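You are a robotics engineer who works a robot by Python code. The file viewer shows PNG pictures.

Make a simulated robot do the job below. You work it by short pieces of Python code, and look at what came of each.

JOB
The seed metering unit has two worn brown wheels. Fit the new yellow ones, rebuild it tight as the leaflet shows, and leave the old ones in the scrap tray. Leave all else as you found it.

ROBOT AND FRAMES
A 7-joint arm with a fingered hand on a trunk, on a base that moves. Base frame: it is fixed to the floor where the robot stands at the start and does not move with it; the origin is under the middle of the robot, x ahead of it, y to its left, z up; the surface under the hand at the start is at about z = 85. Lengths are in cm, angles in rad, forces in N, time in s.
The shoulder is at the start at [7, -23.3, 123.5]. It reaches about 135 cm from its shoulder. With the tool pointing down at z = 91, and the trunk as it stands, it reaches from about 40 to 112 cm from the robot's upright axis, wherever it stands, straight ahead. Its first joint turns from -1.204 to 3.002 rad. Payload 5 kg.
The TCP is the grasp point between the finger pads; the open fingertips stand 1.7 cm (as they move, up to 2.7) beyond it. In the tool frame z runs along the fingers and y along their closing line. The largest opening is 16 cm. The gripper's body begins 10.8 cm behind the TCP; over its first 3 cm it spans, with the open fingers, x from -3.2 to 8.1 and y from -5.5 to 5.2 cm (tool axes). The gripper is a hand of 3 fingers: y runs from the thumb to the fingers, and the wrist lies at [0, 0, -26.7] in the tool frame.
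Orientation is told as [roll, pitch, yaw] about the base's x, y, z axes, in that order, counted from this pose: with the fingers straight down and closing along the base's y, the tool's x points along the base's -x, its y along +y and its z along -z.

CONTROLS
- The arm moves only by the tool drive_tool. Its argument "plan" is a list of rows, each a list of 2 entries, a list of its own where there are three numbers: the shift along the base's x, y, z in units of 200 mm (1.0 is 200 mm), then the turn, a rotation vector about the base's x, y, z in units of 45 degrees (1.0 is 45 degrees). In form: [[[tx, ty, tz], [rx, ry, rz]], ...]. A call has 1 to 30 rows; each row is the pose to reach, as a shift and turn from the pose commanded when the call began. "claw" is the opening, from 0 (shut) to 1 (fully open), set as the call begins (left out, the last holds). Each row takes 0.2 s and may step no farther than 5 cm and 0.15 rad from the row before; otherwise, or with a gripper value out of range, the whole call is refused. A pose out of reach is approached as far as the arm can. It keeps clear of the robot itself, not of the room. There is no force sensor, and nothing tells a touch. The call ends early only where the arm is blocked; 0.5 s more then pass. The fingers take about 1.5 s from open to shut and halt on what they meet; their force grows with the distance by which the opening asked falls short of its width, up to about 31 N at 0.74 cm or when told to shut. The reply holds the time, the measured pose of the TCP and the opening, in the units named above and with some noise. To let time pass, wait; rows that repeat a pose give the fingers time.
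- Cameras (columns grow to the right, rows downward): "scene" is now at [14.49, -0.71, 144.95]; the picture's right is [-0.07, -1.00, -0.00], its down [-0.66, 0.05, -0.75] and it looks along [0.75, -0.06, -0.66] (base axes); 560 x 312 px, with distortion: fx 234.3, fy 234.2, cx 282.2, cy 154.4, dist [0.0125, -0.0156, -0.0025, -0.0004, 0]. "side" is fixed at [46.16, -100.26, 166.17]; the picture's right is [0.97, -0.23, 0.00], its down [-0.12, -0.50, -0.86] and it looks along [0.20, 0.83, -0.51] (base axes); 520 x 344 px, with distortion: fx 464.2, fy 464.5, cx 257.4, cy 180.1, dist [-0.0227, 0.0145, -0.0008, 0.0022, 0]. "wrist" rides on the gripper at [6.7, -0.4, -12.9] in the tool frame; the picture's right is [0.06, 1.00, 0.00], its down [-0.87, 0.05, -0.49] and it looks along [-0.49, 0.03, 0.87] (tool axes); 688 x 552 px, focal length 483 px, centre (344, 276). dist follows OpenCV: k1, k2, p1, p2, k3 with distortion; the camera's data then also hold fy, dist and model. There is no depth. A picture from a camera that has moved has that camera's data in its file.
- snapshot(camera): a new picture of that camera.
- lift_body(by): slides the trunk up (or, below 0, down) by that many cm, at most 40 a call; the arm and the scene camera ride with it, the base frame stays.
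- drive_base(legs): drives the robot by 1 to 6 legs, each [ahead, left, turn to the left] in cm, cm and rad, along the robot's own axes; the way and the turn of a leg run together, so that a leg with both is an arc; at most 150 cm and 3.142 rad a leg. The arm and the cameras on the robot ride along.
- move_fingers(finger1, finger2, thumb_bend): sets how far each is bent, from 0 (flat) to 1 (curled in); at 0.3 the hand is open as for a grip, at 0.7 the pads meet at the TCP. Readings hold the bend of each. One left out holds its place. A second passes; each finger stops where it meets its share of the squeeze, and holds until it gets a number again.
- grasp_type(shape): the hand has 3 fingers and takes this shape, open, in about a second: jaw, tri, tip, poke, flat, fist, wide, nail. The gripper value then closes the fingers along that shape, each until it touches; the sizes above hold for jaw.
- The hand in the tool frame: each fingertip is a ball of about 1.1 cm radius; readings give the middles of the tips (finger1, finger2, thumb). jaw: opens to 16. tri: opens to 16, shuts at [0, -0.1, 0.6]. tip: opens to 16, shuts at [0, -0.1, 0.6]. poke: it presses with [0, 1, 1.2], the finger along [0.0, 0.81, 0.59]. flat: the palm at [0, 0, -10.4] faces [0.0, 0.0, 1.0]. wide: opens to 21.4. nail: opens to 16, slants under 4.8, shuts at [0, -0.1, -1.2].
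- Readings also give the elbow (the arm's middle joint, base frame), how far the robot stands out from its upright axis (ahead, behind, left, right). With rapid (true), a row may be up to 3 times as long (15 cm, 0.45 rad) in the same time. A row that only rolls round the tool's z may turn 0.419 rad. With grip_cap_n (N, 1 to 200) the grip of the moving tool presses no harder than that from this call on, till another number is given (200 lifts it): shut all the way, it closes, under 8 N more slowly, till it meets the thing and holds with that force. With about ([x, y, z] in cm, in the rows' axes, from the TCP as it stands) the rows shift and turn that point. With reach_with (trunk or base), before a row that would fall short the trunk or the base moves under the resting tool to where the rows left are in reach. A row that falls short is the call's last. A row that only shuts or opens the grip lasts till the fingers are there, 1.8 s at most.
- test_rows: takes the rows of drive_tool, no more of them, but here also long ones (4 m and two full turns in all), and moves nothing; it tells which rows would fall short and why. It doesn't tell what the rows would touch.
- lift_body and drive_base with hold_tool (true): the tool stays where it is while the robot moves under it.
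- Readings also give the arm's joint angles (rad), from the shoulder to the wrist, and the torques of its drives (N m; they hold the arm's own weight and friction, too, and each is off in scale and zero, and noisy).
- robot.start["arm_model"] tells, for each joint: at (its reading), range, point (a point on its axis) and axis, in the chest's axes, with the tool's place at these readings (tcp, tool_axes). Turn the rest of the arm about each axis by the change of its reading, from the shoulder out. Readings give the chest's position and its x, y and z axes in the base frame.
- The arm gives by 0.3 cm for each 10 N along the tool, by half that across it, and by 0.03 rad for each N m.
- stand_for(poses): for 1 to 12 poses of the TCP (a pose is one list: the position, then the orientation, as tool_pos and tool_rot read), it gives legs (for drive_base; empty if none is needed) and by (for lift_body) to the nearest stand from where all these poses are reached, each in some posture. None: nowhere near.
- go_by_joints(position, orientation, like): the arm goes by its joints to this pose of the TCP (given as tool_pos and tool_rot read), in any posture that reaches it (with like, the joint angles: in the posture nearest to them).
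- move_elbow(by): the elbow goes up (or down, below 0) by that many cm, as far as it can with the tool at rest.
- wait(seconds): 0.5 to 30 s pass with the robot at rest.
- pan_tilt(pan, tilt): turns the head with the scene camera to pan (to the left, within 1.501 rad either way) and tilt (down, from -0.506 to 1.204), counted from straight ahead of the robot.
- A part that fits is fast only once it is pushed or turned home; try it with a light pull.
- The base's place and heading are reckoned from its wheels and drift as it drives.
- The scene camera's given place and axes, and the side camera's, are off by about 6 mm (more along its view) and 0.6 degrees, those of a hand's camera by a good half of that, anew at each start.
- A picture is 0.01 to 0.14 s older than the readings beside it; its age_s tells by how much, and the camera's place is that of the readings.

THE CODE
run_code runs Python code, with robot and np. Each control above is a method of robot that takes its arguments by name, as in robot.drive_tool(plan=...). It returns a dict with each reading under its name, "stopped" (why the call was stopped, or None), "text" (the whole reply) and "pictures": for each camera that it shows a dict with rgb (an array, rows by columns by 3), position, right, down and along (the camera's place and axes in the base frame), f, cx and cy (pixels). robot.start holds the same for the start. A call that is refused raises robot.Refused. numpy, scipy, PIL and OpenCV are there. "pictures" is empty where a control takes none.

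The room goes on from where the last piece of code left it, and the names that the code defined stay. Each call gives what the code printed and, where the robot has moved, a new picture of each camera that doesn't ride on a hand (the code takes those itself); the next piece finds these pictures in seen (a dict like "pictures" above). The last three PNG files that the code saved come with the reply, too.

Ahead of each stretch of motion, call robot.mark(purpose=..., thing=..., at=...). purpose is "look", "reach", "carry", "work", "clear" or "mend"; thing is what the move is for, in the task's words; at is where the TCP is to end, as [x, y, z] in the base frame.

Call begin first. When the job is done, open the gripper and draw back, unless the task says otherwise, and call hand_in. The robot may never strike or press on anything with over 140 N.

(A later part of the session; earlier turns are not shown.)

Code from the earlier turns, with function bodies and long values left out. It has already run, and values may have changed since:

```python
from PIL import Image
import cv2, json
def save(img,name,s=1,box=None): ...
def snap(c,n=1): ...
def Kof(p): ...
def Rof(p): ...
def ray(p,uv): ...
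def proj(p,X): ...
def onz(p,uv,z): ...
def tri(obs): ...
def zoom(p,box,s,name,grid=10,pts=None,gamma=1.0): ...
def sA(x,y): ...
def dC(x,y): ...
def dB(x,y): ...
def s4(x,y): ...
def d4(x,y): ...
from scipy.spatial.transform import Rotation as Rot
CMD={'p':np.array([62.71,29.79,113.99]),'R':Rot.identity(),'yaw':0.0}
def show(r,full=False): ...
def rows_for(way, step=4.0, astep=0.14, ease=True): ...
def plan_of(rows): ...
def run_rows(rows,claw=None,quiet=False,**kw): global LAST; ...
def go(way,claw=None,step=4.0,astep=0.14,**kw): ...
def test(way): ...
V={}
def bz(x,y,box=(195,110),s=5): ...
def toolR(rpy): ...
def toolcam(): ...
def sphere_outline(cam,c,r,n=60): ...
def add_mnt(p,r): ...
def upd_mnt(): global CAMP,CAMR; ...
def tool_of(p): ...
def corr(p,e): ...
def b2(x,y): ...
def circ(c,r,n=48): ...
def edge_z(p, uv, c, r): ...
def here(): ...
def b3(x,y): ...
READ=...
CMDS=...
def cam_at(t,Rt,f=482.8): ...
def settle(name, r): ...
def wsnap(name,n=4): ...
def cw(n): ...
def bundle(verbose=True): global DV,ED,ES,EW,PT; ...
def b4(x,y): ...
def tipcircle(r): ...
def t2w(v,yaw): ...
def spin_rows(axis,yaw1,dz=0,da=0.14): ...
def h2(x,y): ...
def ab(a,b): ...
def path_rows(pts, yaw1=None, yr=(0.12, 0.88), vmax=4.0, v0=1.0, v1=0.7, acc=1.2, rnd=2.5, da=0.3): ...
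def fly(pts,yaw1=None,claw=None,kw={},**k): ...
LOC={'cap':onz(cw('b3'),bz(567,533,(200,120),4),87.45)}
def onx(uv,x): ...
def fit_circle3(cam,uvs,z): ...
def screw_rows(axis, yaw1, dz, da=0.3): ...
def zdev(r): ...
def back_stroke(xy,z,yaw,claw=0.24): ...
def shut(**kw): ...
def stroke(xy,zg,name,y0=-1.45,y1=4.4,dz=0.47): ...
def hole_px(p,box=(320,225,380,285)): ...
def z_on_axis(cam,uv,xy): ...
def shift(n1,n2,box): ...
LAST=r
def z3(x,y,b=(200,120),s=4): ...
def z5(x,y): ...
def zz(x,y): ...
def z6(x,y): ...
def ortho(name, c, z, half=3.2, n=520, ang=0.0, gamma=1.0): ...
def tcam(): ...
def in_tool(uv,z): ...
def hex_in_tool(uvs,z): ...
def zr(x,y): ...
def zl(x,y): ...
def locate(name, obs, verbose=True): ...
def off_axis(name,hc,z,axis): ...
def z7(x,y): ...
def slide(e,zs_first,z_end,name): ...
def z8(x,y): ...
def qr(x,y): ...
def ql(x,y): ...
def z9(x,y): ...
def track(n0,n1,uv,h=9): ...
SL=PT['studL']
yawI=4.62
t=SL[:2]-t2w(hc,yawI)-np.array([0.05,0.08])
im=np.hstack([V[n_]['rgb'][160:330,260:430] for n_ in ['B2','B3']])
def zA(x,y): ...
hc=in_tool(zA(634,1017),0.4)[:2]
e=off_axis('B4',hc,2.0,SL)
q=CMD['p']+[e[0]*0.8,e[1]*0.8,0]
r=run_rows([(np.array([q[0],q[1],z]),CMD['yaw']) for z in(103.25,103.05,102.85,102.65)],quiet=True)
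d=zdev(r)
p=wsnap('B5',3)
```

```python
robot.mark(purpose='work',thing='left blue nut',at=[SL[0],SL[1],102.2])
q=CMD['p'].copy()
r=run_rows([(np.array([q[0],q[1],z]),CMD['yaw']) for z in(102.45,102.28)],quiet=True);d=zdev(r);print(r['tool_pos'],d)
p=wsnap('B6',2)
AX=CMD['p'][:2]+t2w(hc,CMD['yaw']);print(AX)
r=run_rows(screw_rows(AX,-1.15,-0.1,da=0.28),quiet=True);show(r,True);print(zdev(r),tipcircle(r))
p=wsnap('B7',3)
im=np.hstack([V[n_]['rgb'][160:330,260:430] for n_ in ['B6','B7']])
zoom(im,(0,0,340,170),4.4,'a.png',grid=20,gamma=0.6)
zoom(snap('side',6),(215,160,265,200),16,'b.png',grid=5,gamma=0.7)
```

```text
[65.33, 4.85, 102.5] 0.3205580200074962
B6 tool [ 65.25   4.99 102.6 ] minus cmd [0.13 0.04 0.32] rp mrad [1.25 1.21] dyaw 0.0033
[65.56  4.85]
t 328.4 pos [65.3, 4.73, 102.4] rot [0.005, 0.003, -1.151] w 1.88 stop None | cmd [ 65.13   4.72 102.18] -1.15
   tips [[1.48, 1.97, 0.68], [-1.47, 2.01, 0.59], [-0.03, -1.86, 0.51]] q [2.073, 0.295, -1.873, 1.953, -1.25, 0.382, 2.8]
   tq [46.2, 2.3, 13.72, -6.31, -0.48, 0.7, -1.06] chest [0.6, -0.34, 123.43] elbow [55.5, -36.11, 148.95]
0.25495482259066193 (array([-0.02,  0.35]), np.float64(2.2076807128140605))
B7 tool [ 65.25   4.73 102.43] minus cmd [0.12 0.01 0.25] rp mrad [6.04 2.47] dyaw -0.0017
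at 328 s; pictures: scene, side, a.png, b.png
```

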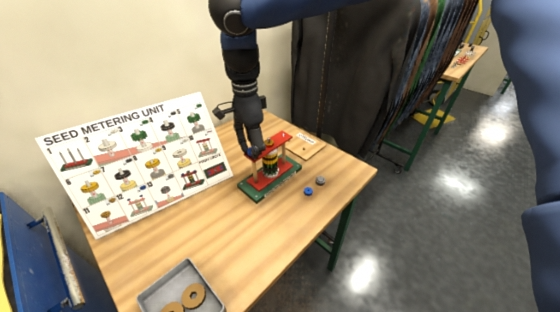

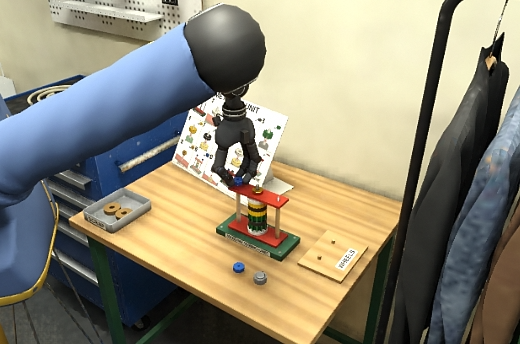

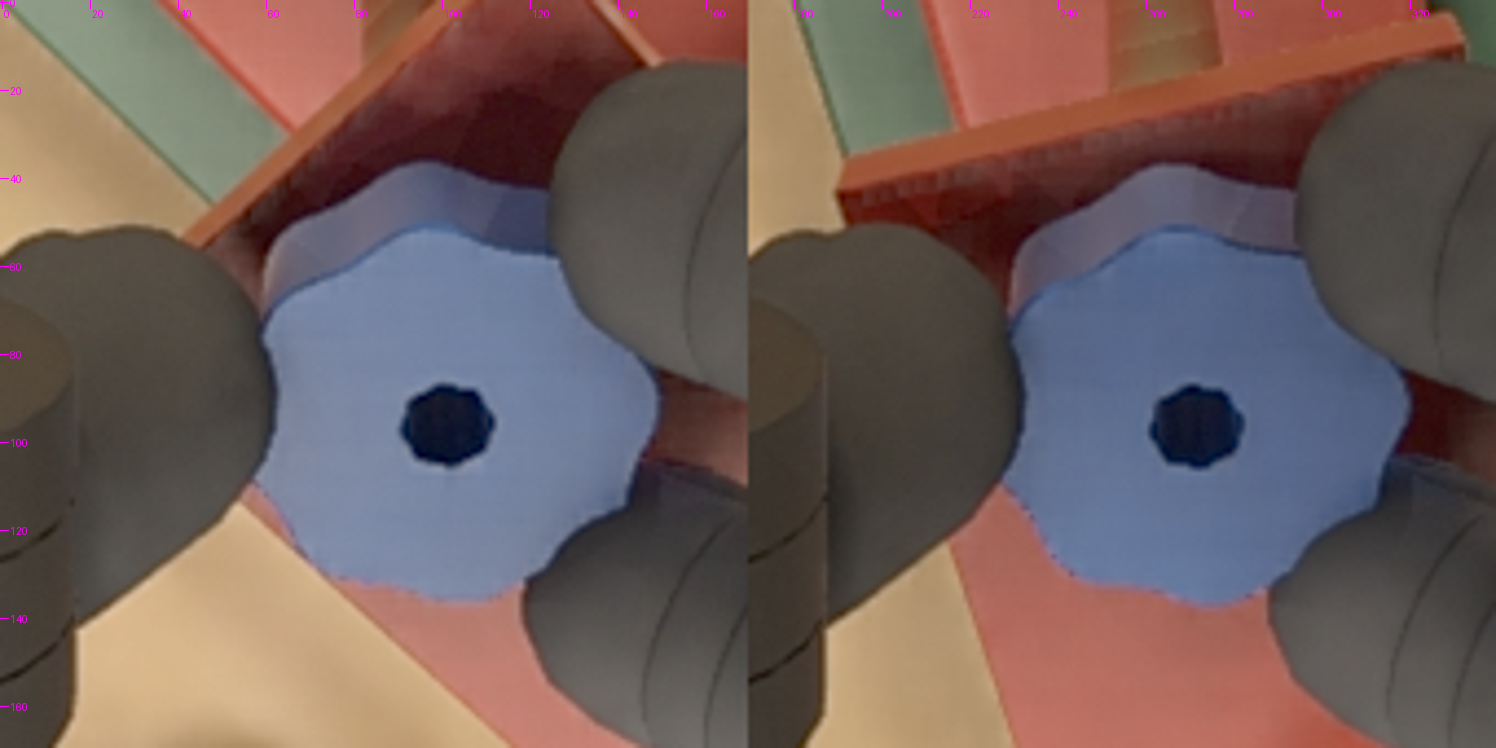

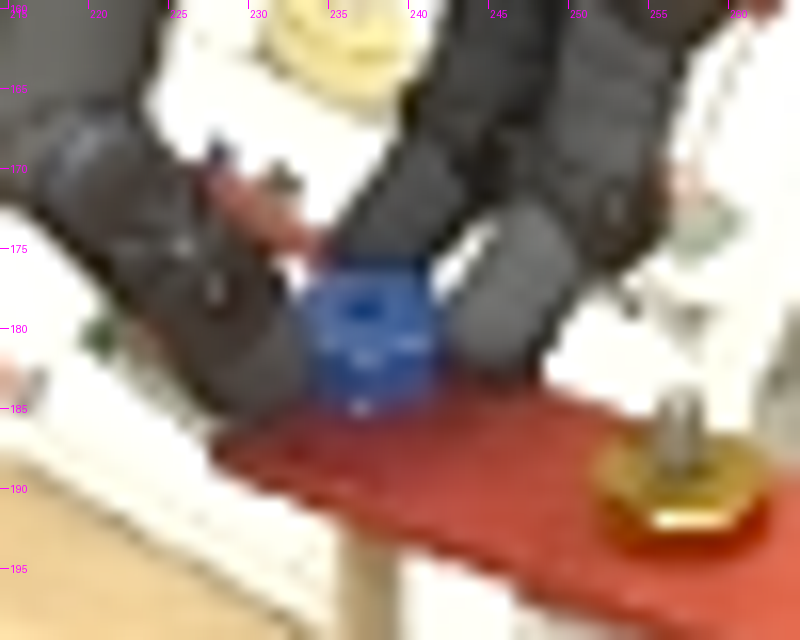

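```python
import inspect
p=wsnap('cur',2)
zoom(p,(0,0,688,552),1.5,'a.png',grid=50)
s=snap('scene',2);zoom(s,(0,0,560,312),2,'b.png',grid=50)
s=snap('side',2);zoom(s,(0,0,520,344),2,'c.png',grid=50)
show(LAST,True)
```

```text
cur tool [ 65.25   4.73 102.43] minus cmd [0.12 0.01 0.25] rp mrad [6.04 2.47] dyaw -0.0017
t 328.4 pos [65.3, 4.73, 102.4] rot [0.005, 0.003, -1.151] w 1.88 stop None | cmd [ 65.13   4.72 102.18] -1.15
   tips [[1.48, 1.97, 0.68], [-1.47, 2.01, 0.59], [-0.03, -1.86, 0.51]] q [2.073, 0.295, -1.873, 1.953, -1.25, 0.382, 2.8]
   tq [46.2, 2.3, 13.72, -6.31, -0.48, 0.7, -1.06] chest [0.6, -0.34, 123.43] elbow [55.5, -36.11, 148.95]
at 328 s; pictures: a.png, b.png, c.png
```

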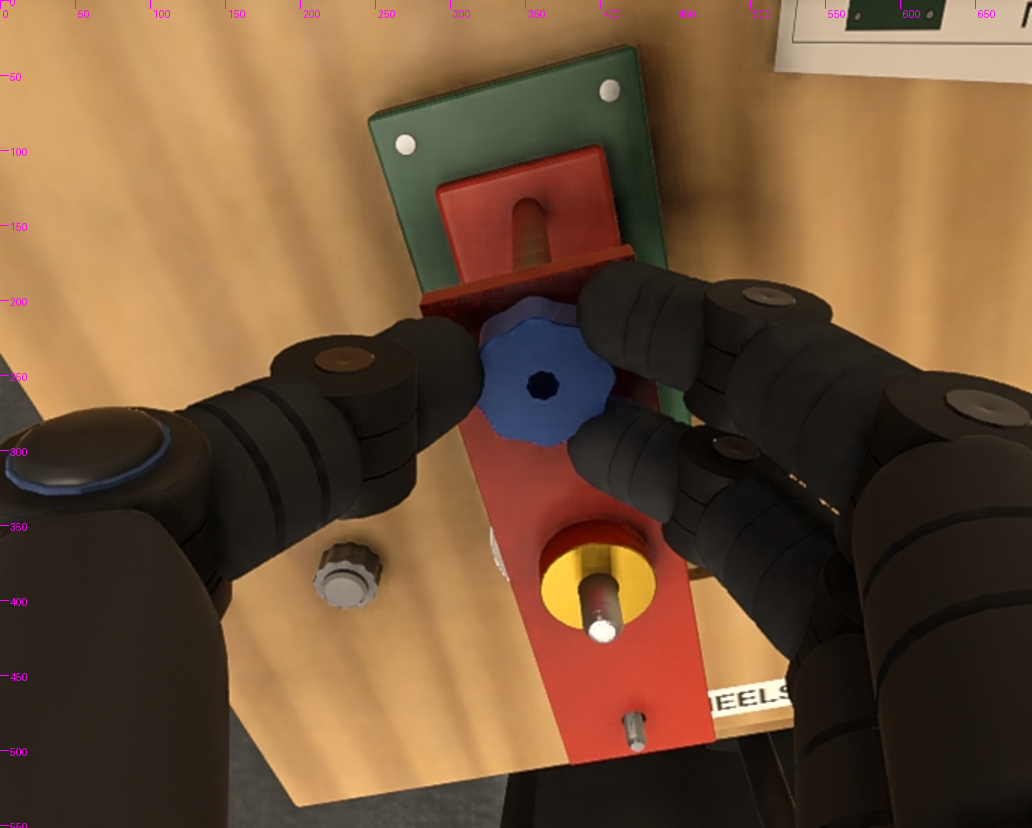

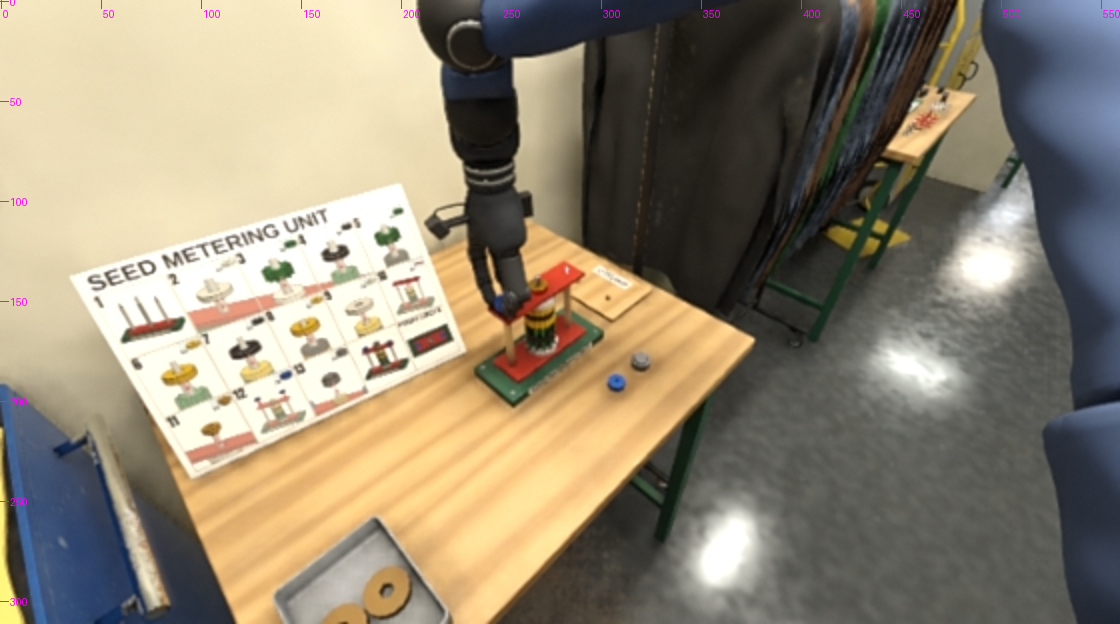

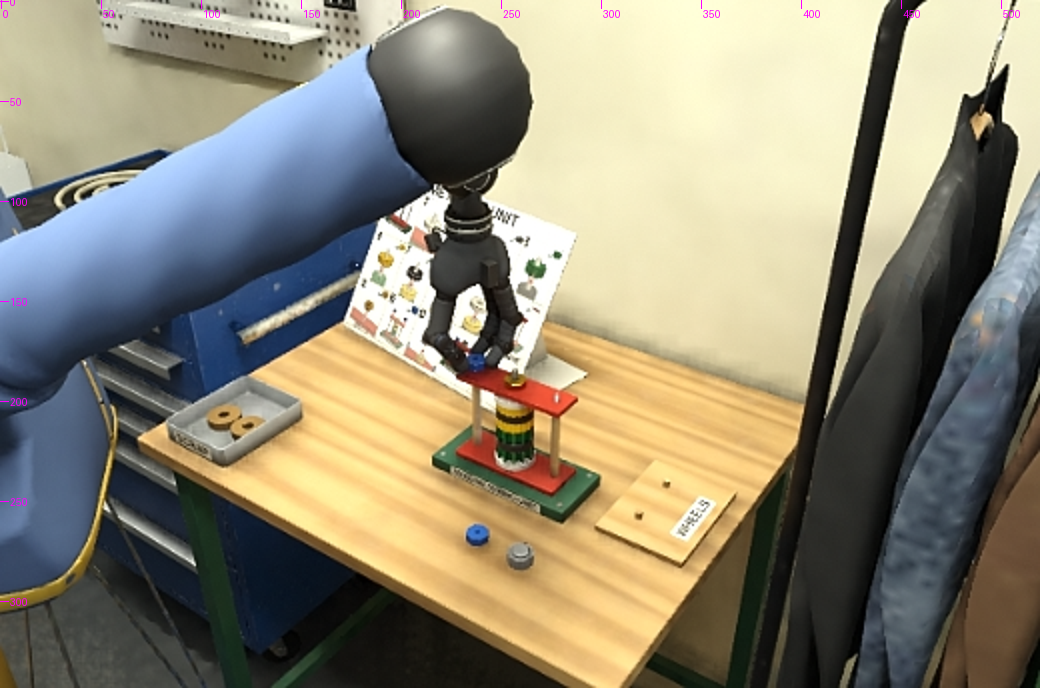

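```python
print([k for k in V.keys()][-20:])
zoom(V['cur'],(250,20,450,220),5,'a.png',grid=10)
zoom(V['cur'],(300,330,480,510),5,'b.png',grid=10)
print(hole_px(V['cur'],(335,230,390,285)))
cam=corr(V['cur'],EW)
for k in ['scrFL','scrBL','stud','studR']: print(k,proj(cam,np.array([PT[k]])))
```

```text
['z3', 'z4', 'z5', 'z6', 'A1', 'A2', 'A3', 'A4', 'A5', 'A6', 'A7', 'A8', 'B1', 'B2', 'B3', 'B4', 'B5', 'B6', 'B7', 'cur']
[361.5 256. ]
scrFL [[269.24  95.56]]
scrBL [[405.31  58.8 ]]
stud [[401.65 419.44]]
studR [[424.48 496.49]]
at 328 s; pictures: a.png, b.png
```

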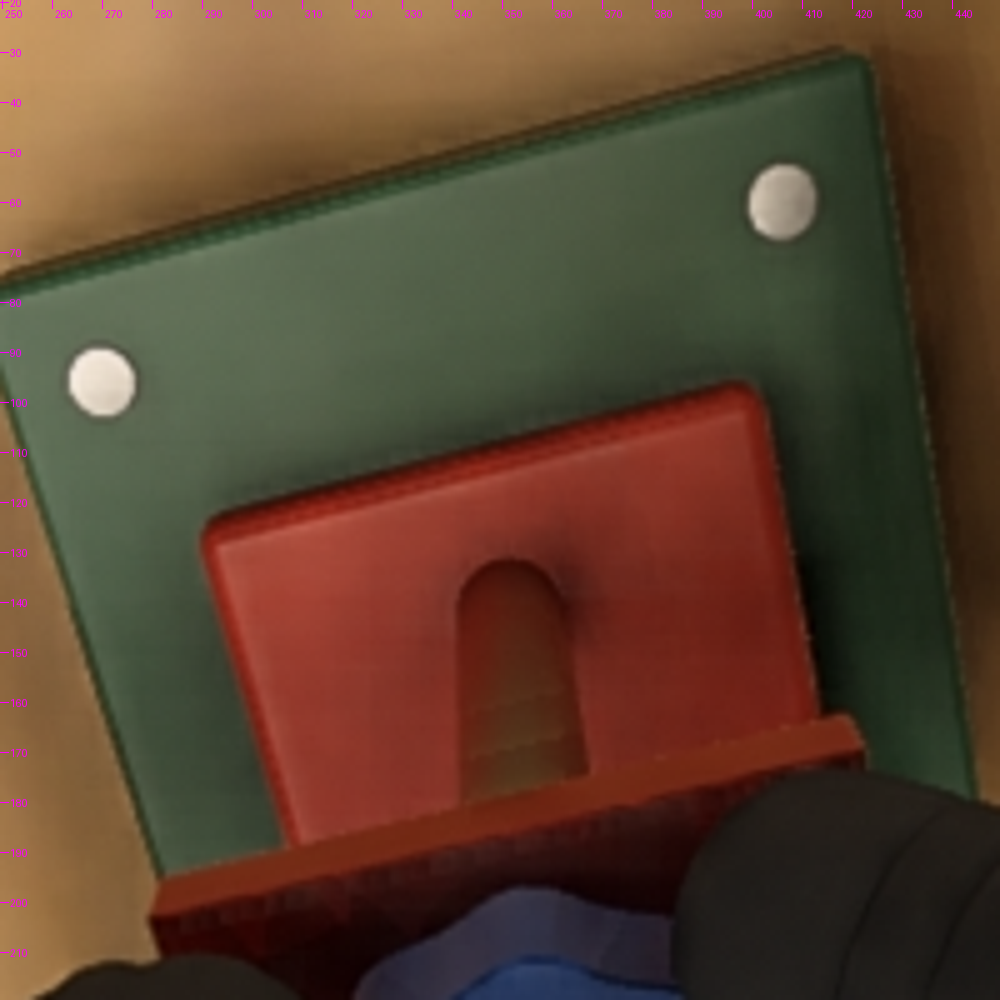

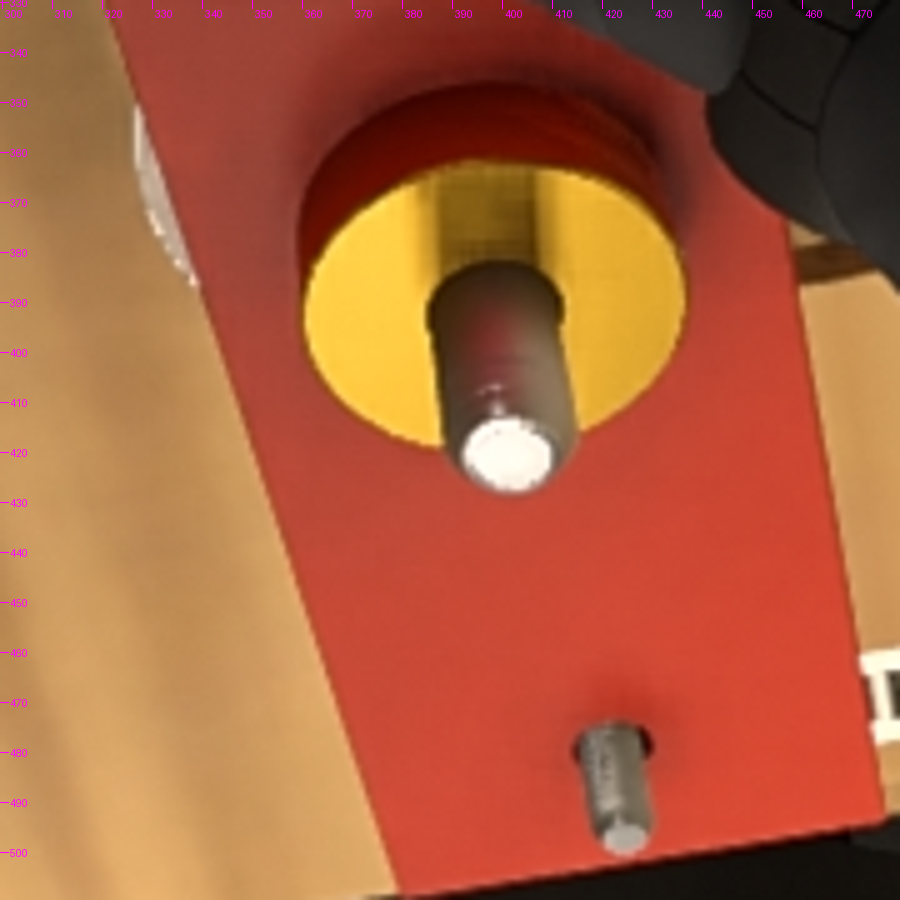

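```python
locate('cur',[('scrFL',(269.9,95.8)),('scrBL',(406,59.8)),('stud',(401.2,420.3)),('studR',(424.4,497))])
print('top',z_on_axis(cw('cur'),(361.5,256),PT['studL']))
print(onz(cw('cur'),(361.5,256),102.05))
```

```text
cur true [ 65.23   4.75 102.43] dev [0.1  0.03 0.25] res [[-0.3, 0.3], [-0.4, -0.3], [0.4, -0.1], [-0.0, 0.1]]
top 102.10381267241742
[ 65.7    4.89 102.05]
at 328 s; pictures: none, as the robot has not moved
```

```python
XL=np.array([65.59,4.89])
robot.mark(purpose='work',thing='left blue nut',at=[65.67,4.9,102.3])
d=stroke(XL,102.2,'C2',y0=4.62,y1=-1.15,dz=-0.1)
for n in ['C2a','C2b']:
    h=hole_px(V[n],(325,225,390,290));print(n,h,z_on_axis(corr(V[n],EW),h,PT['studL']))
zoom(V['C2a'],(200,130,520,400),3,'a.png',grid=20)
zoom(V['C2b'],(200,130,520,400),3,'b.png',grid=20)
```

```text
grip [ 0.   -0.11] 2.49 0.15
C2a tool [ 65.71   4.82 102.35] minus cmd [ 0.12 -0.07  0.15] rp mrad [-0.48  2.72] dyaw -0.0018
t 339.4 zdev 0.12 tq [47.86, 5.0, 14.1, -8.3, -0.24, 0.43, -0.99] q [2.068, 0.291, -1.876, 1.939, -1.251, 0.382, 2.786] (array([ 0.13, -0.08]), np.float64(2.301323799395221))
C2b tool [ 65.64   4.84 102.22] minus cmd [ 0.05 -0.05  0.12] rp mrad [3.22 2.32] dyaw 0.0028
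C2a [345.5 255.5] 102.27231653375594
C2b [346. 255.] 102.03836695180287
at 339 s; pictures: scene, side, a.png, b.png
```

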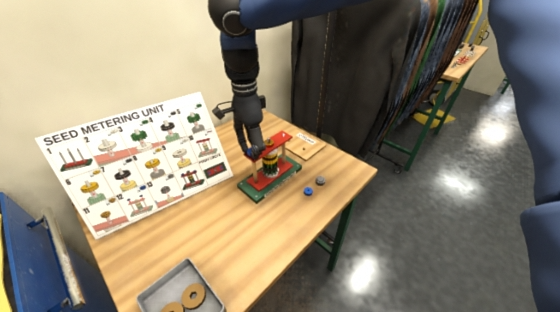

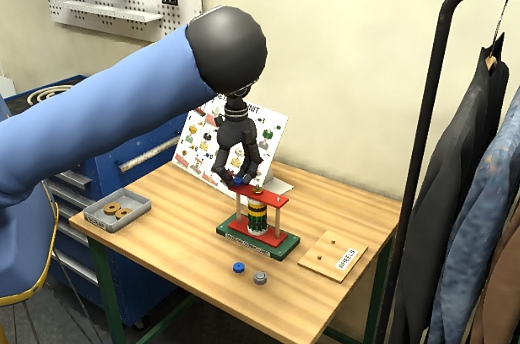

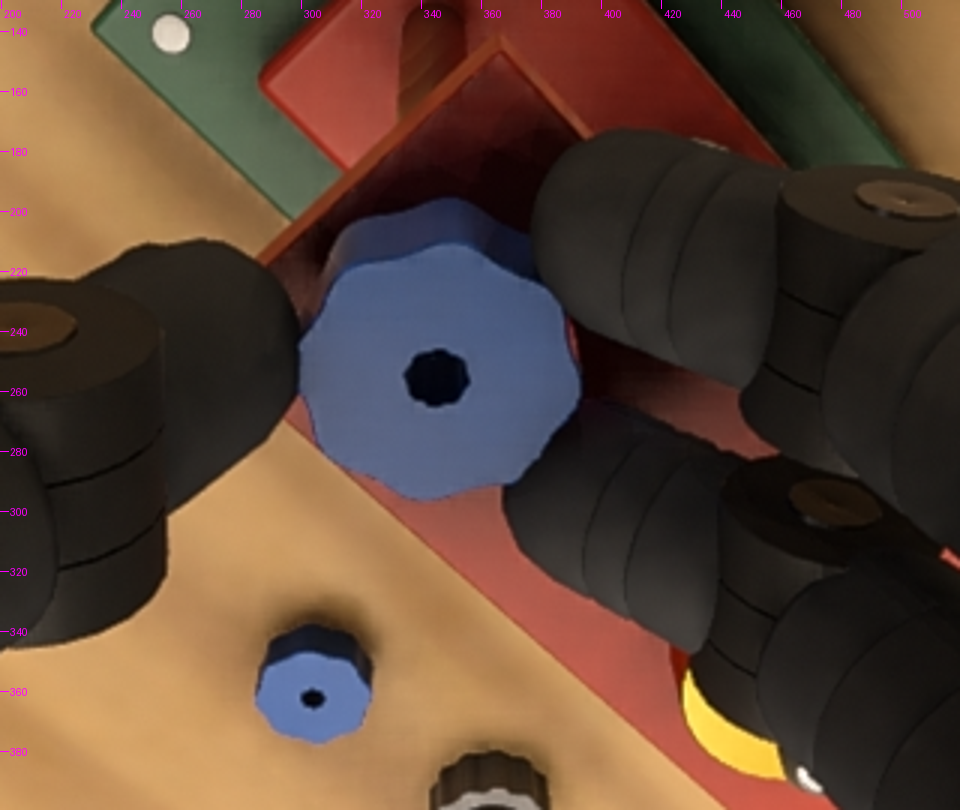

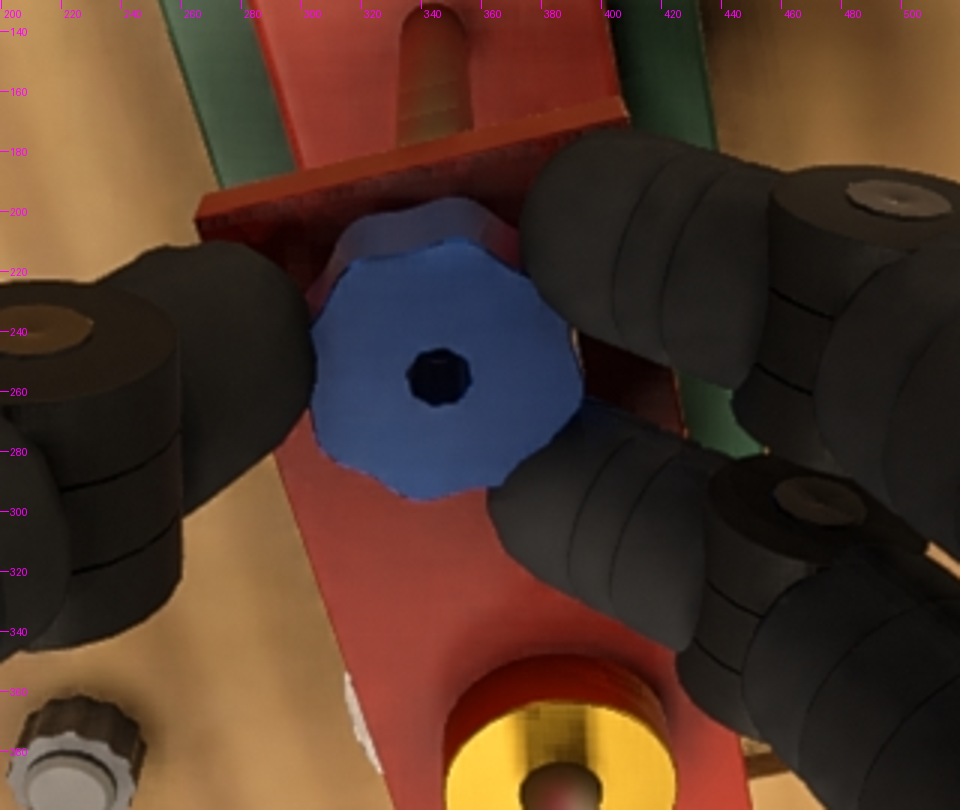

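```python
d=stroke(XL,102.15,'C3',y0=4.62,y1=-1.15,dz=-0.09)
for n in ['C3a','C3b']:
    h=hole_px(V[n],(320,225,385,290));print(n,h,z_on_axis(corr(V[n],EW),h,PT['studL']))
zoom(V['C3a'],(200,130,520,400),3,'a.png',grid=20)
zoom(V['C3b'],(200,130,520,400),3,'b.png',grid=20)
```

```text
grip [-0.03 -0.06] 2.4 0.24
C3a tool [ 65.68   4.89 102.39] minus cmd [0.09 0.   0.24] rp mrad [-2.44 -0.36] dyaw -0.0016
t 350.1 zdev 0.18 tq [46.97, 2.76, 16.31, -7.77, -0.11, -0.32, -0.91] q [2.072, 0.291, -1.878, 1.939, -1.248, 0.386, 2.786] (array([ 0.04, -0.09]), np.float64(2.330226492729688))
C3b tool [ 65.61   4.89 102.24] minus cmd [0.02 0.   0.18] rp mrad [2.3  3.82] dyaw 0.0001
C3a [346. 254.] 102.08818806850213
C3b [347.  254.5] 101.90584919724154
at 350 s; pictures: scene, side, a.png, b.png
```

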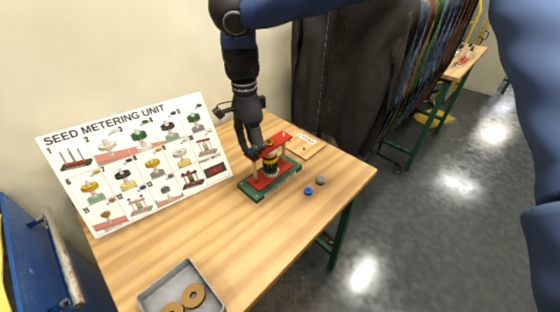

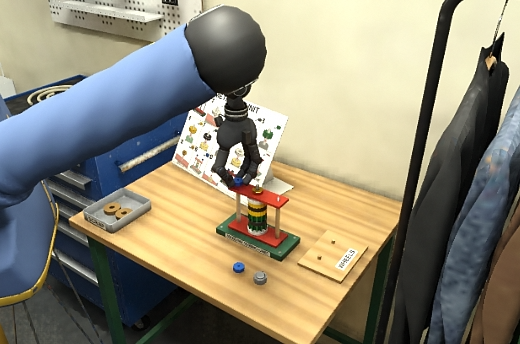

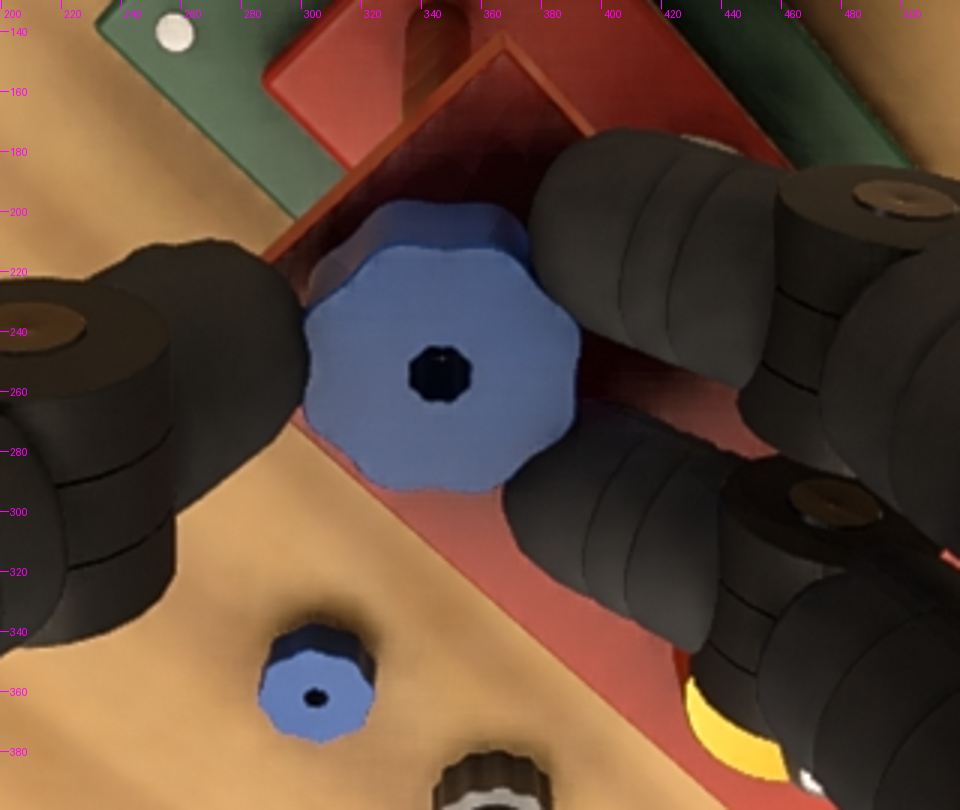

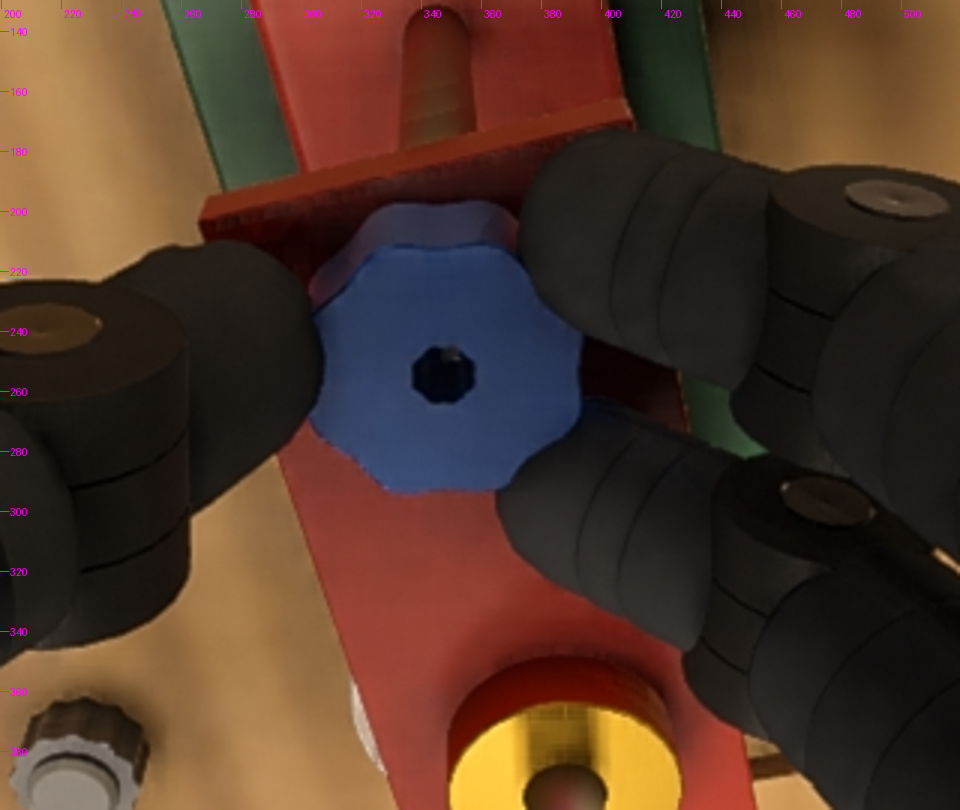

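```python
def tstroke(xy,zg,name,y0,y1,dz,cap=200,stud='studL'):
    r=back_stroke(xy,zg,y0)
    r=shut(grip_cap_n=cap);c,R_=tipcircle(r);print('grip',c,round(R_,2),round(zdev(r),2),'tq',r['joint torques'])
    p=wsnap(name+'a',2)
    r=run_rows(screw_rows(xy,y1,dz,da=0.4),quiet=True);d=zdev(r);print('t',r['time'],'zdev',round(d,2),'tq',r['joint torques'],'q',r['joint angles'],tipcircle(r))
    p=wsnap(name+'b',2)
    for n,f in [(name+'a','a.png'),(name+'b','b.png')]:
        h=hole_px(V[n],(320,225,385,290));print(n,h,z_on_axis(corr(V[n],EW),h,PT[stud]))
        zoom(V[n],(200,130,520,400),3,f,grid=20)
tstroke(XL,102.15,'C4',4.62,-1.15,-0.09)
```

```text
grip [ 0.19 -0.12] 2.51 0.25 tq [41.83, 7.87, 8.3, -9.77, 0.07, 0.1, -1.22]
C4a tool [ 65.64   4.79 102.4 ] minus cmd [ 0.05 -0.1   0.25] rp mrad [-0.13  2.17] dyaw -0.0031
t 360.7 zdev 0.17 tq [50.5, 2.46, 17.49, -7.58, 0.99, -0.1, -1.17] q [2.08, 0.286, -1.888, 1.941, -1.237, 0.391, 2.794] (array([ 0.03, -0.01]), np.float64(2.234691699758545))
C4b tool [ 65.64   4.83 102.23] minus cmd [ 0.05 -0.06  0.17] rp mrad [1.85 2.53] dyaw -0.0041
C4a [346.  251.5] 102.12124874642647
C4b [348.5 253. ] 101.92830420585723
at 361 s; pictures: scene, side, a.png, b.png
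```

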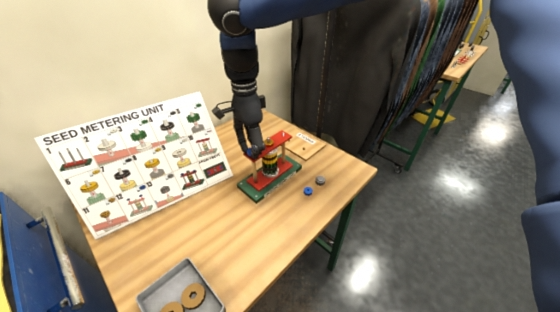

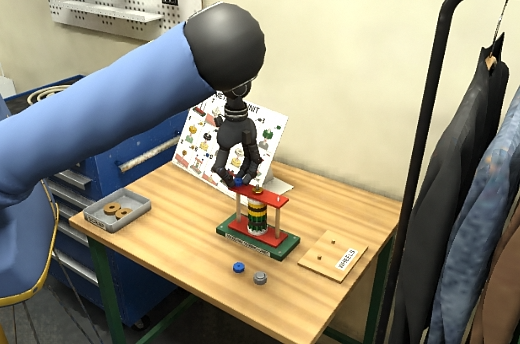

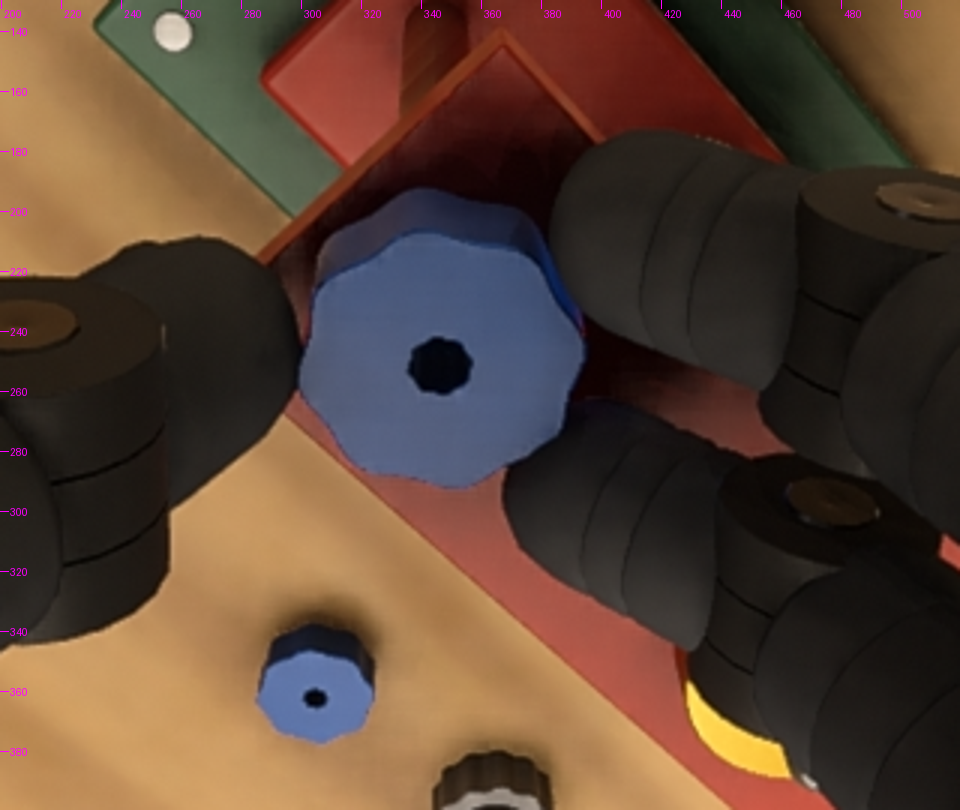

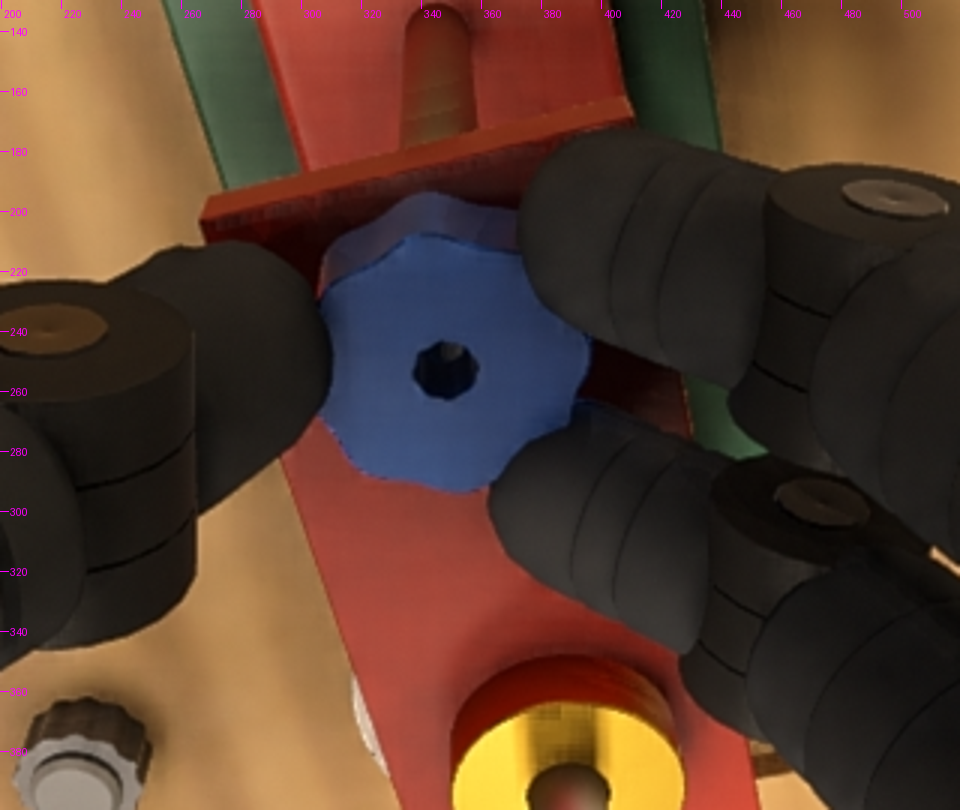

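```python
for k in V:
    try:
        t=V[k]['t']
        if np.linalg.norm(t[:2]-PT['studL'][:2])<1.5 and t[2]<104:
            e=Rot.from_matrix(V[k]['Rt']@np.diag([-1.,1,-1])).as_euler('xyz');print(k,t,e[2].round(2),READ.get(k,{}).get('time'),READ.get(k,{}).get('joint torques'))
    except Exception as ex: pass
```

```text
g1 [ 65.66   4.8  102.29] -1.2 90.5 [46.96, 2.24, 14.48, -8.32, -0.06, -0.17, -0.91]
h0a [ 65.73   4.99 102.27] -1.2 103.7 [48.58, 4.14, 16.62, -8.75, -0.23, -0.09, -1.03]
h0b [ 65.73   4.98 102.38] -1.56 107.7 [43.63, 10.63, 10.13, -15.57, 0.79, -0.57, -0.99]
h1a [ 65.61   4.94 102.37] -1.2 114.5 [47.88, 4.29, 16.3, -8.68, 0.48, -0.28, -0.96]
h1b [ 65.62   4.95 102.48] -1.56 118.5 [44.49, 10.39, 9.18, -12.63, 0.74, -0.97, -1.12]
h2a [ 65.67   4.9  102.35] -1.2 124.3 [48.68, 4.22, 15.64, -7.95, 0.1, -0.64, -0.78]
h2b [ 65.53   4.91 102.48] -1.56 128.4 [52.21, 10.08, 14.06, -18.04, 0.87, -0.51, -1.07]
h3a [ 65.6    5.01 102.55] -1.2 134.2 [48.05, 4.88, 16.07, -8.11, -0.1, -0.03, -0.86]
h3b [ 65.6    4.99 103.05] -1.56 138.4 [43.7, 10.4, 9.03, -11.75, -0.07, 0.01, -1.16]
B4 [ 65.24   5.01 103.49] -1.66 322.0 [46.51, 5.13, 13.57, -8.66, 0.07, -0.22, -0.97]
B5 [ 65.23   5.02 102.85] -1.66 323.3 [45.58, 4.89, 13.46, -8.19, 0.03, 0.37, -0.98]
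B6 [ 65.25   4.99 102.6 ] -1.66 323.8 [43.42, 4.27, 15.21, -7.48, 0.05, 0.8, -1.2]
B7 [ 65.25   4.73 102.43] -1.15 328.4 [46.2, 2.3, 13.72, -6.31, -0.48, 0.7, -1.06]
cur [ 65.25   4.73 102.43] -1.15 328.4 [46.2, 2.3, 13.72, -6.31, -0.48, 0.7, -1.06]
C2a [ 65.71   4.82 102.35] -1.66 335.3 [42.01, 9.27, 8.73, -9.29, 0.06, 0.43, -1.13]
C2b [ 65.64   4.84 102.22] -1.15 339.4 [47.86, 5.0, 14.1, -8.3, -0.24, 0.43, -0.99]
C3a [ 65.68   4.89 102.39] -1.66 346.0 [42.38, 7.64, 8.86, -10.67, 0.03, 0.51, -1.1]
C3b [ 65.61   4.89 102.24] -1.15 350.1 [46.97, 2.76, 16.31, -7.77, -0.11, -0.32, -0.91]
C4a [ 65.64   4.79 102.4 ] -1.67 356.7 [41.83, 7.87, 8.3, -9.77, 0.07, 0.1, -1.22]
C4b [ 65.64   4.83 102.23] -1.15 360.7 [50.5, 2.46, 17.49, -7.58, 0.99, -0.1, -1.17]
at 361 s; pictures: none, as the robot has not moved
```

```python
ims=[]
for n in ['g1','h0a','h1a','C4b','C3b','C2b']:
    g=V[n]['rgb'][170:310,270:420]
    g=(255*(g/255.)**0.6).astype(np.uint8)
    ims.append(cv2.resize(g,None,fx=3.2,fy=3.2,interpolation=cv2.INTER_CUBIC))
Image.fromarray(np.vstack([np.hstack(ims[:3]),np.hstack(ims[3:])])).save('a.png')
def blob(p,uv,r=12):
    u,v=int(round(uv[0])),int(round(uv[1]));g=p['rgb'][v-r:v+r+1,u-r:u+r+1].astype(float)
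    b=g[...,2];th=(np.percentile(b,90)+np.percentile(b,20))/2;m=b>th
    n_,lab,st,ce=cv2.connectedComponentsWithStats(m.astype(np.uint8));i=1+np.argmax(st[1:,4]);return ce[i]+[u-r,v-r]
for n in ['g1','h0a','h1a','h2a','h3a','cur','C2b','C3b','C4b']:
    cam=corr(V[n],EW);obs=[]
    for k in ['scrFL','scrBL']:
        obs.append((k,blob(V[n],proj(cam,np.array([PT[k]]))[0])))
    obs.append(('stud',blob(V[n],proj(cam,np.array([PT['stud']]))[0],10)))
    try:
        h=hole_px(V[n],(320,225,390,290))
        print(n,[(k,u.round(1)) for k,u in obs],h)
    except Exception as e: print(n,e)
```

```text
g1 [('scrFL', array([261.4,  97.1])), ('scrBL', array([395.8,  53.6])), ('stud', array([398.6, 417.2]))] [373. 275.]
h0a [('scrFL', array([260. ,  99.5])), ('scrBL', array([394.6,  56.4])), ('stud', array([396.3, 421.5]))] [377.  279.5]
h1a [('scrFL', array([262.1,  99.3])), ('scrBL', array([395.9,  56.4])), ('stud', array([397.1, 418.8]))] [346.5 254. ]
h2a [('scrFL', array([261.5,  99.1])), ('scrBL', array([395.8,  56.3])), ('stud', array([397.2, 420.1]))] [346. 256.]
h3a [('scrFL', array([261.5, 101.2])), ('scrBL', array([394.7,  58.4])), ('stud', array([396.3, 418.4]))] [346. 258.]
cur [('scrFL', array([269.9,  95.9])), ('scrBL', array([405.8,  59.9])), ('stud', array([401.2, 420.5]))] [361.5 256. ]
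C2b [('scrFL', array([261.7,  94.8])), ('scrBL', array([398.5,  58.8])), ('stud', array([388.2, 422.8]))] [346. 255.]
C3b [('scrFL', array([262.7,  95.6])), ('scrBL', array([399.5,  59.4])), ('stud', array([389.8, 423.6]))] [347.  254.5]
C4b [('scrFL', array([262.8,  95.1])), ('scrBL', array([399.6,  58.4])), ('stud', array([391. , 423.2]))] [348.5 253. ]
at 361 s; pictures: a.png
```

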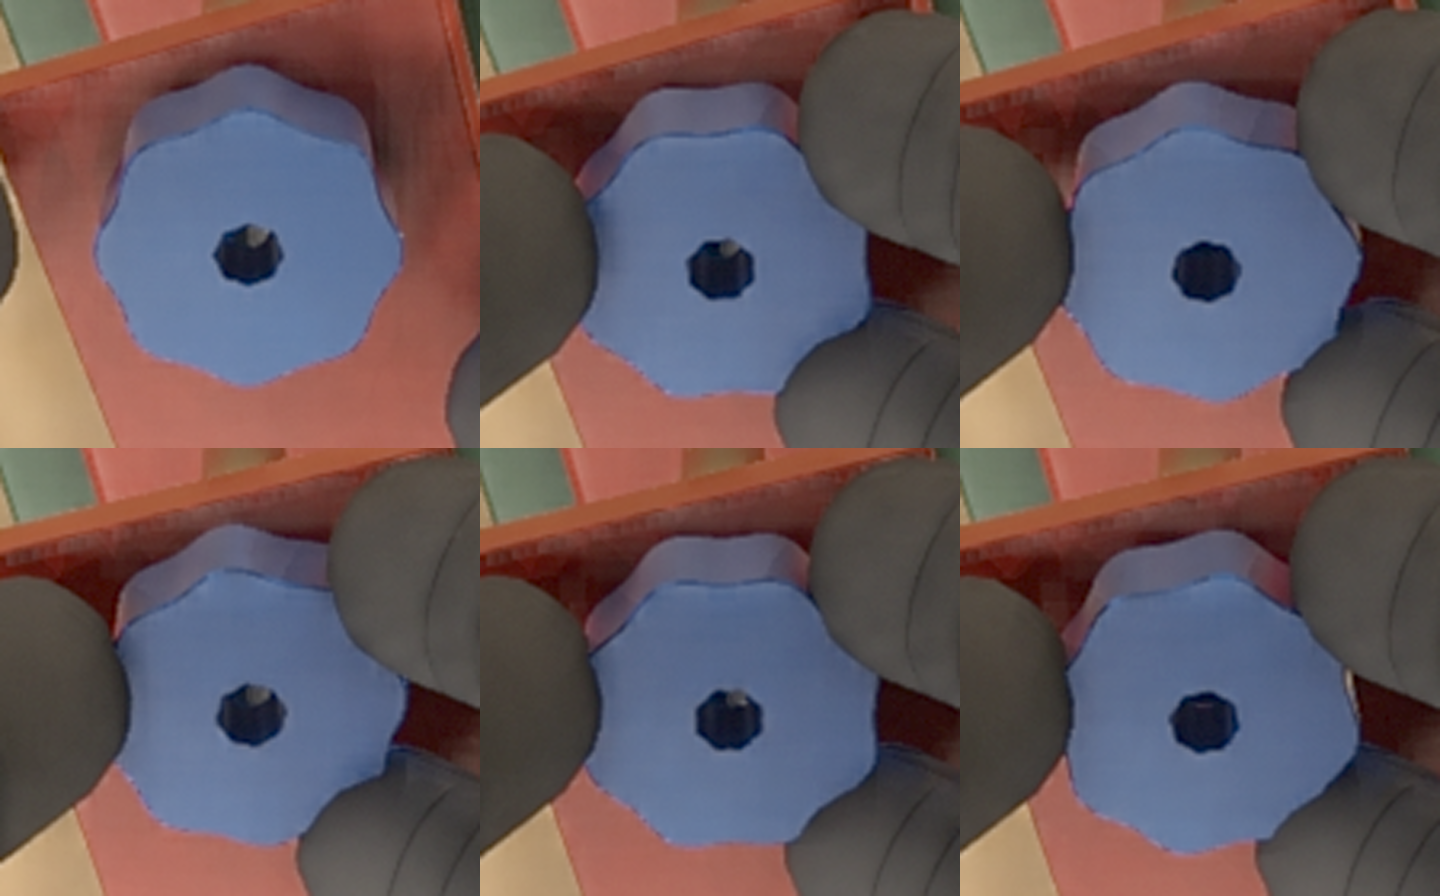

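```python
def hole_c(p,c=(347,254),r=16):
    g=p['rgb'][c[1]-r:c[1]+r+1,c[0]-r:c[0]+r+1].astype(np.float32)
    b=cv2.resize(g[...,2]-g[...,0],None,fx=6,fy=6,interpolation=cv2.INTER_CUBIC)
    ref=np.median(np.r_[b[0],b[-1],b[:,0],b[:,-1]]);m=(b<0.6*ref).astype(np.uint8)
    n_,lab,st,ce=cv2.connectedComponentsWithStats(m);i=1+np.argmax(st[1:,4])
    ys,xs=np.nonzero(lab==i);hull=cv2.convexHull(np.c_[xs,ys].astype(np.int32));M=cv2.moments(hull)
    return np.array([(M['m10']/M['m00']+.5)/6-.5+c[0]-r,(M['m01']/M['m00']+.5)/6-.5+c[1]-r])
for n in ['g1','h0a','h1a','h2a','h3a','cur','C2b','C3b','C4b']:
    cam=corr(V[n],EW);obs=[]
    for k in ['scrFL','scrBL']:
        obs.append((k,blob(V[n],proj(cam,np.array([PT[k]]))[0])))
    obs.append(('stud',blob(V[n],proj(cam,np.array([PT['stud']]))[0],10)))
    if n not in CMDS: CMDS[n]=V[n]['t']
    locate(n,obs,verbose=False)
    h=hole_c(V[n],(361,256) if n=='cur' else (347,253))
    print(n,h.round(2),round(z_on_axis(cw(n),h,PT['studL']),3),V[n]['T'])
```

```text
g1 [347.28 249.04] 101.812 [ 65.67   4.83 102.34]
h0a [344.78 253.57] 101.875 [ 65.7    4.93 102.26]
h1a [346.21 254.5 ] 102.005 [ 65.63   4.94 102.41]
h2a [346.09 256.04] 102.089 [ 65.65   4.92 102.34]
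h3a [345.58 258.25] 102.192 [ 65.62   5.04 102.53]
cur [361.23 256.56] 102.129 [ 65.23   4.75 102.43]
C2b [345.55 255.16] 102.006 [ 65.67   4.9  102.25]
C3b [347.23 254.32] 101.9 [ 65.63   4.9  102.24]
C4b [348.15 252.83] 101.842 [ 65.63   4.86 102.22]
at 361 s; pictures: none, as the robot has not moved
```

```python
def dyaw(n=4):
    e=[]
    for i in range(n):
        r=robot.snapshot(camera='wrist');e.append(r.get('tool_rot',[0,0,np.nan])[2] if r.get('tool_rot') is not None else np.nan)
    return e
def lobe_phase(p,c=None,nl=8):
    # angle of the nut's lobes in the tool frame, from the outline of its top face on the free side
    if c is None: c=hole_c(p)
    z=0.4;c3=in_tool(c,z);cam=tcam();g=p['rgb'].astype(np.float32);bl=g[...,2]-g[...,0]
    an=np.linspace(0,2*np.pi,180,endpoint=False);rr=np.linspace(1.05,1.6,56);R_=[]
    for a in an:
        X=c3+np.c_[rr*np.cos(a),rr*np.sin(a),0*rr];uv=proj(cam,X).astype(np.float32)
        v=cv2.remap(bl,uv[None,:,0],uv[None,:,1],cv2.INTER_LINEAR)[0]
        i=np.argmax(v<0.6*v[:6].mean());R_.append(rr[i])
    R_=np.array(R_);m=(np.abs((an-np.pi+np.pi)%(2*np.pi)-np.pi)<0.75)|(np.abs((an+np.pi)%(2*np.pi)-np.pi)<0.0)
    A_=np.c_[np.ones(m.sum()),np.cos(an[m]),np.sin(an[m]),np.cos(nl*an[m]),np.sin(nl*an[m])];s=np.linalg.lstsq(A_,R_[m],rcond=None)[0]
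    return round(float(np.arctan2(s[4],s[3])/nl),3),round(float(np.hypot(s[3],s[4])),3)
for n in ['C2a','C2b','C3a','C3b','C4a','C4b']: print(n,lobe_phase(V[n]))
r=back_stroke(XL,102.12,-1.15+3.14)
r=shut();print('grip',tipcircle(r),zdev(r),r['joint torques'])
p=wsnap('C5a',3);print(lobe_phase(p))
r=run_rows(screw_rows(XL,CMD['yaw']-0.7,-0.01,da=0.3),quiet=True);print(tipcircle(r),r['joint torques'],r['tool_rot'])
p=wsnap('C5b',3);print(lobe_phase(p))
zoom(V['C5a'],(200,130,520,400),3,'a.png',grid=20);zoom(V['C5b'],(200,130,520,400),3,'b.png',grid=20)
```

```text
C2a (0.057, 0.061)
C2b (0.109, 0.042)
C3a (0.35, 0.053)
C3b (0.305, 0.064)
C4a (-0.228, 0.051)
C4b (-0.243, 0.061)
grip (array([-0.02, -0.03]), np.float64(2.3088081112906815)) 0.05929975416746913 [45.61, 7.16, 11.03, -10.94, -0.31, 0.04, -1.24]
C5a tool [ 65.66   4.86 102.18] minus cmd [ 0.07 -0.03  0.06] rp mrad [ 2.02 -4.04] dyaw 0.0016
(-0.203, 0.052)
(array([-0.09, -0.08]), np.float64(2.291702572333404)) [50.36, 3.27, 14.3, -11.24, 0.91, -0.41, -1.01] [0.005, -0.003, 1.29]
C5b tool [ 65.68   4.87 102.13] minus cmd [ 0.09 -0.02  0.02] rp mrad [ 5.11 -3.09] dyaw 0.0003
(-0.245, 0.052)
at 367 s; pictures: scene, side, a.png, b.png
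```

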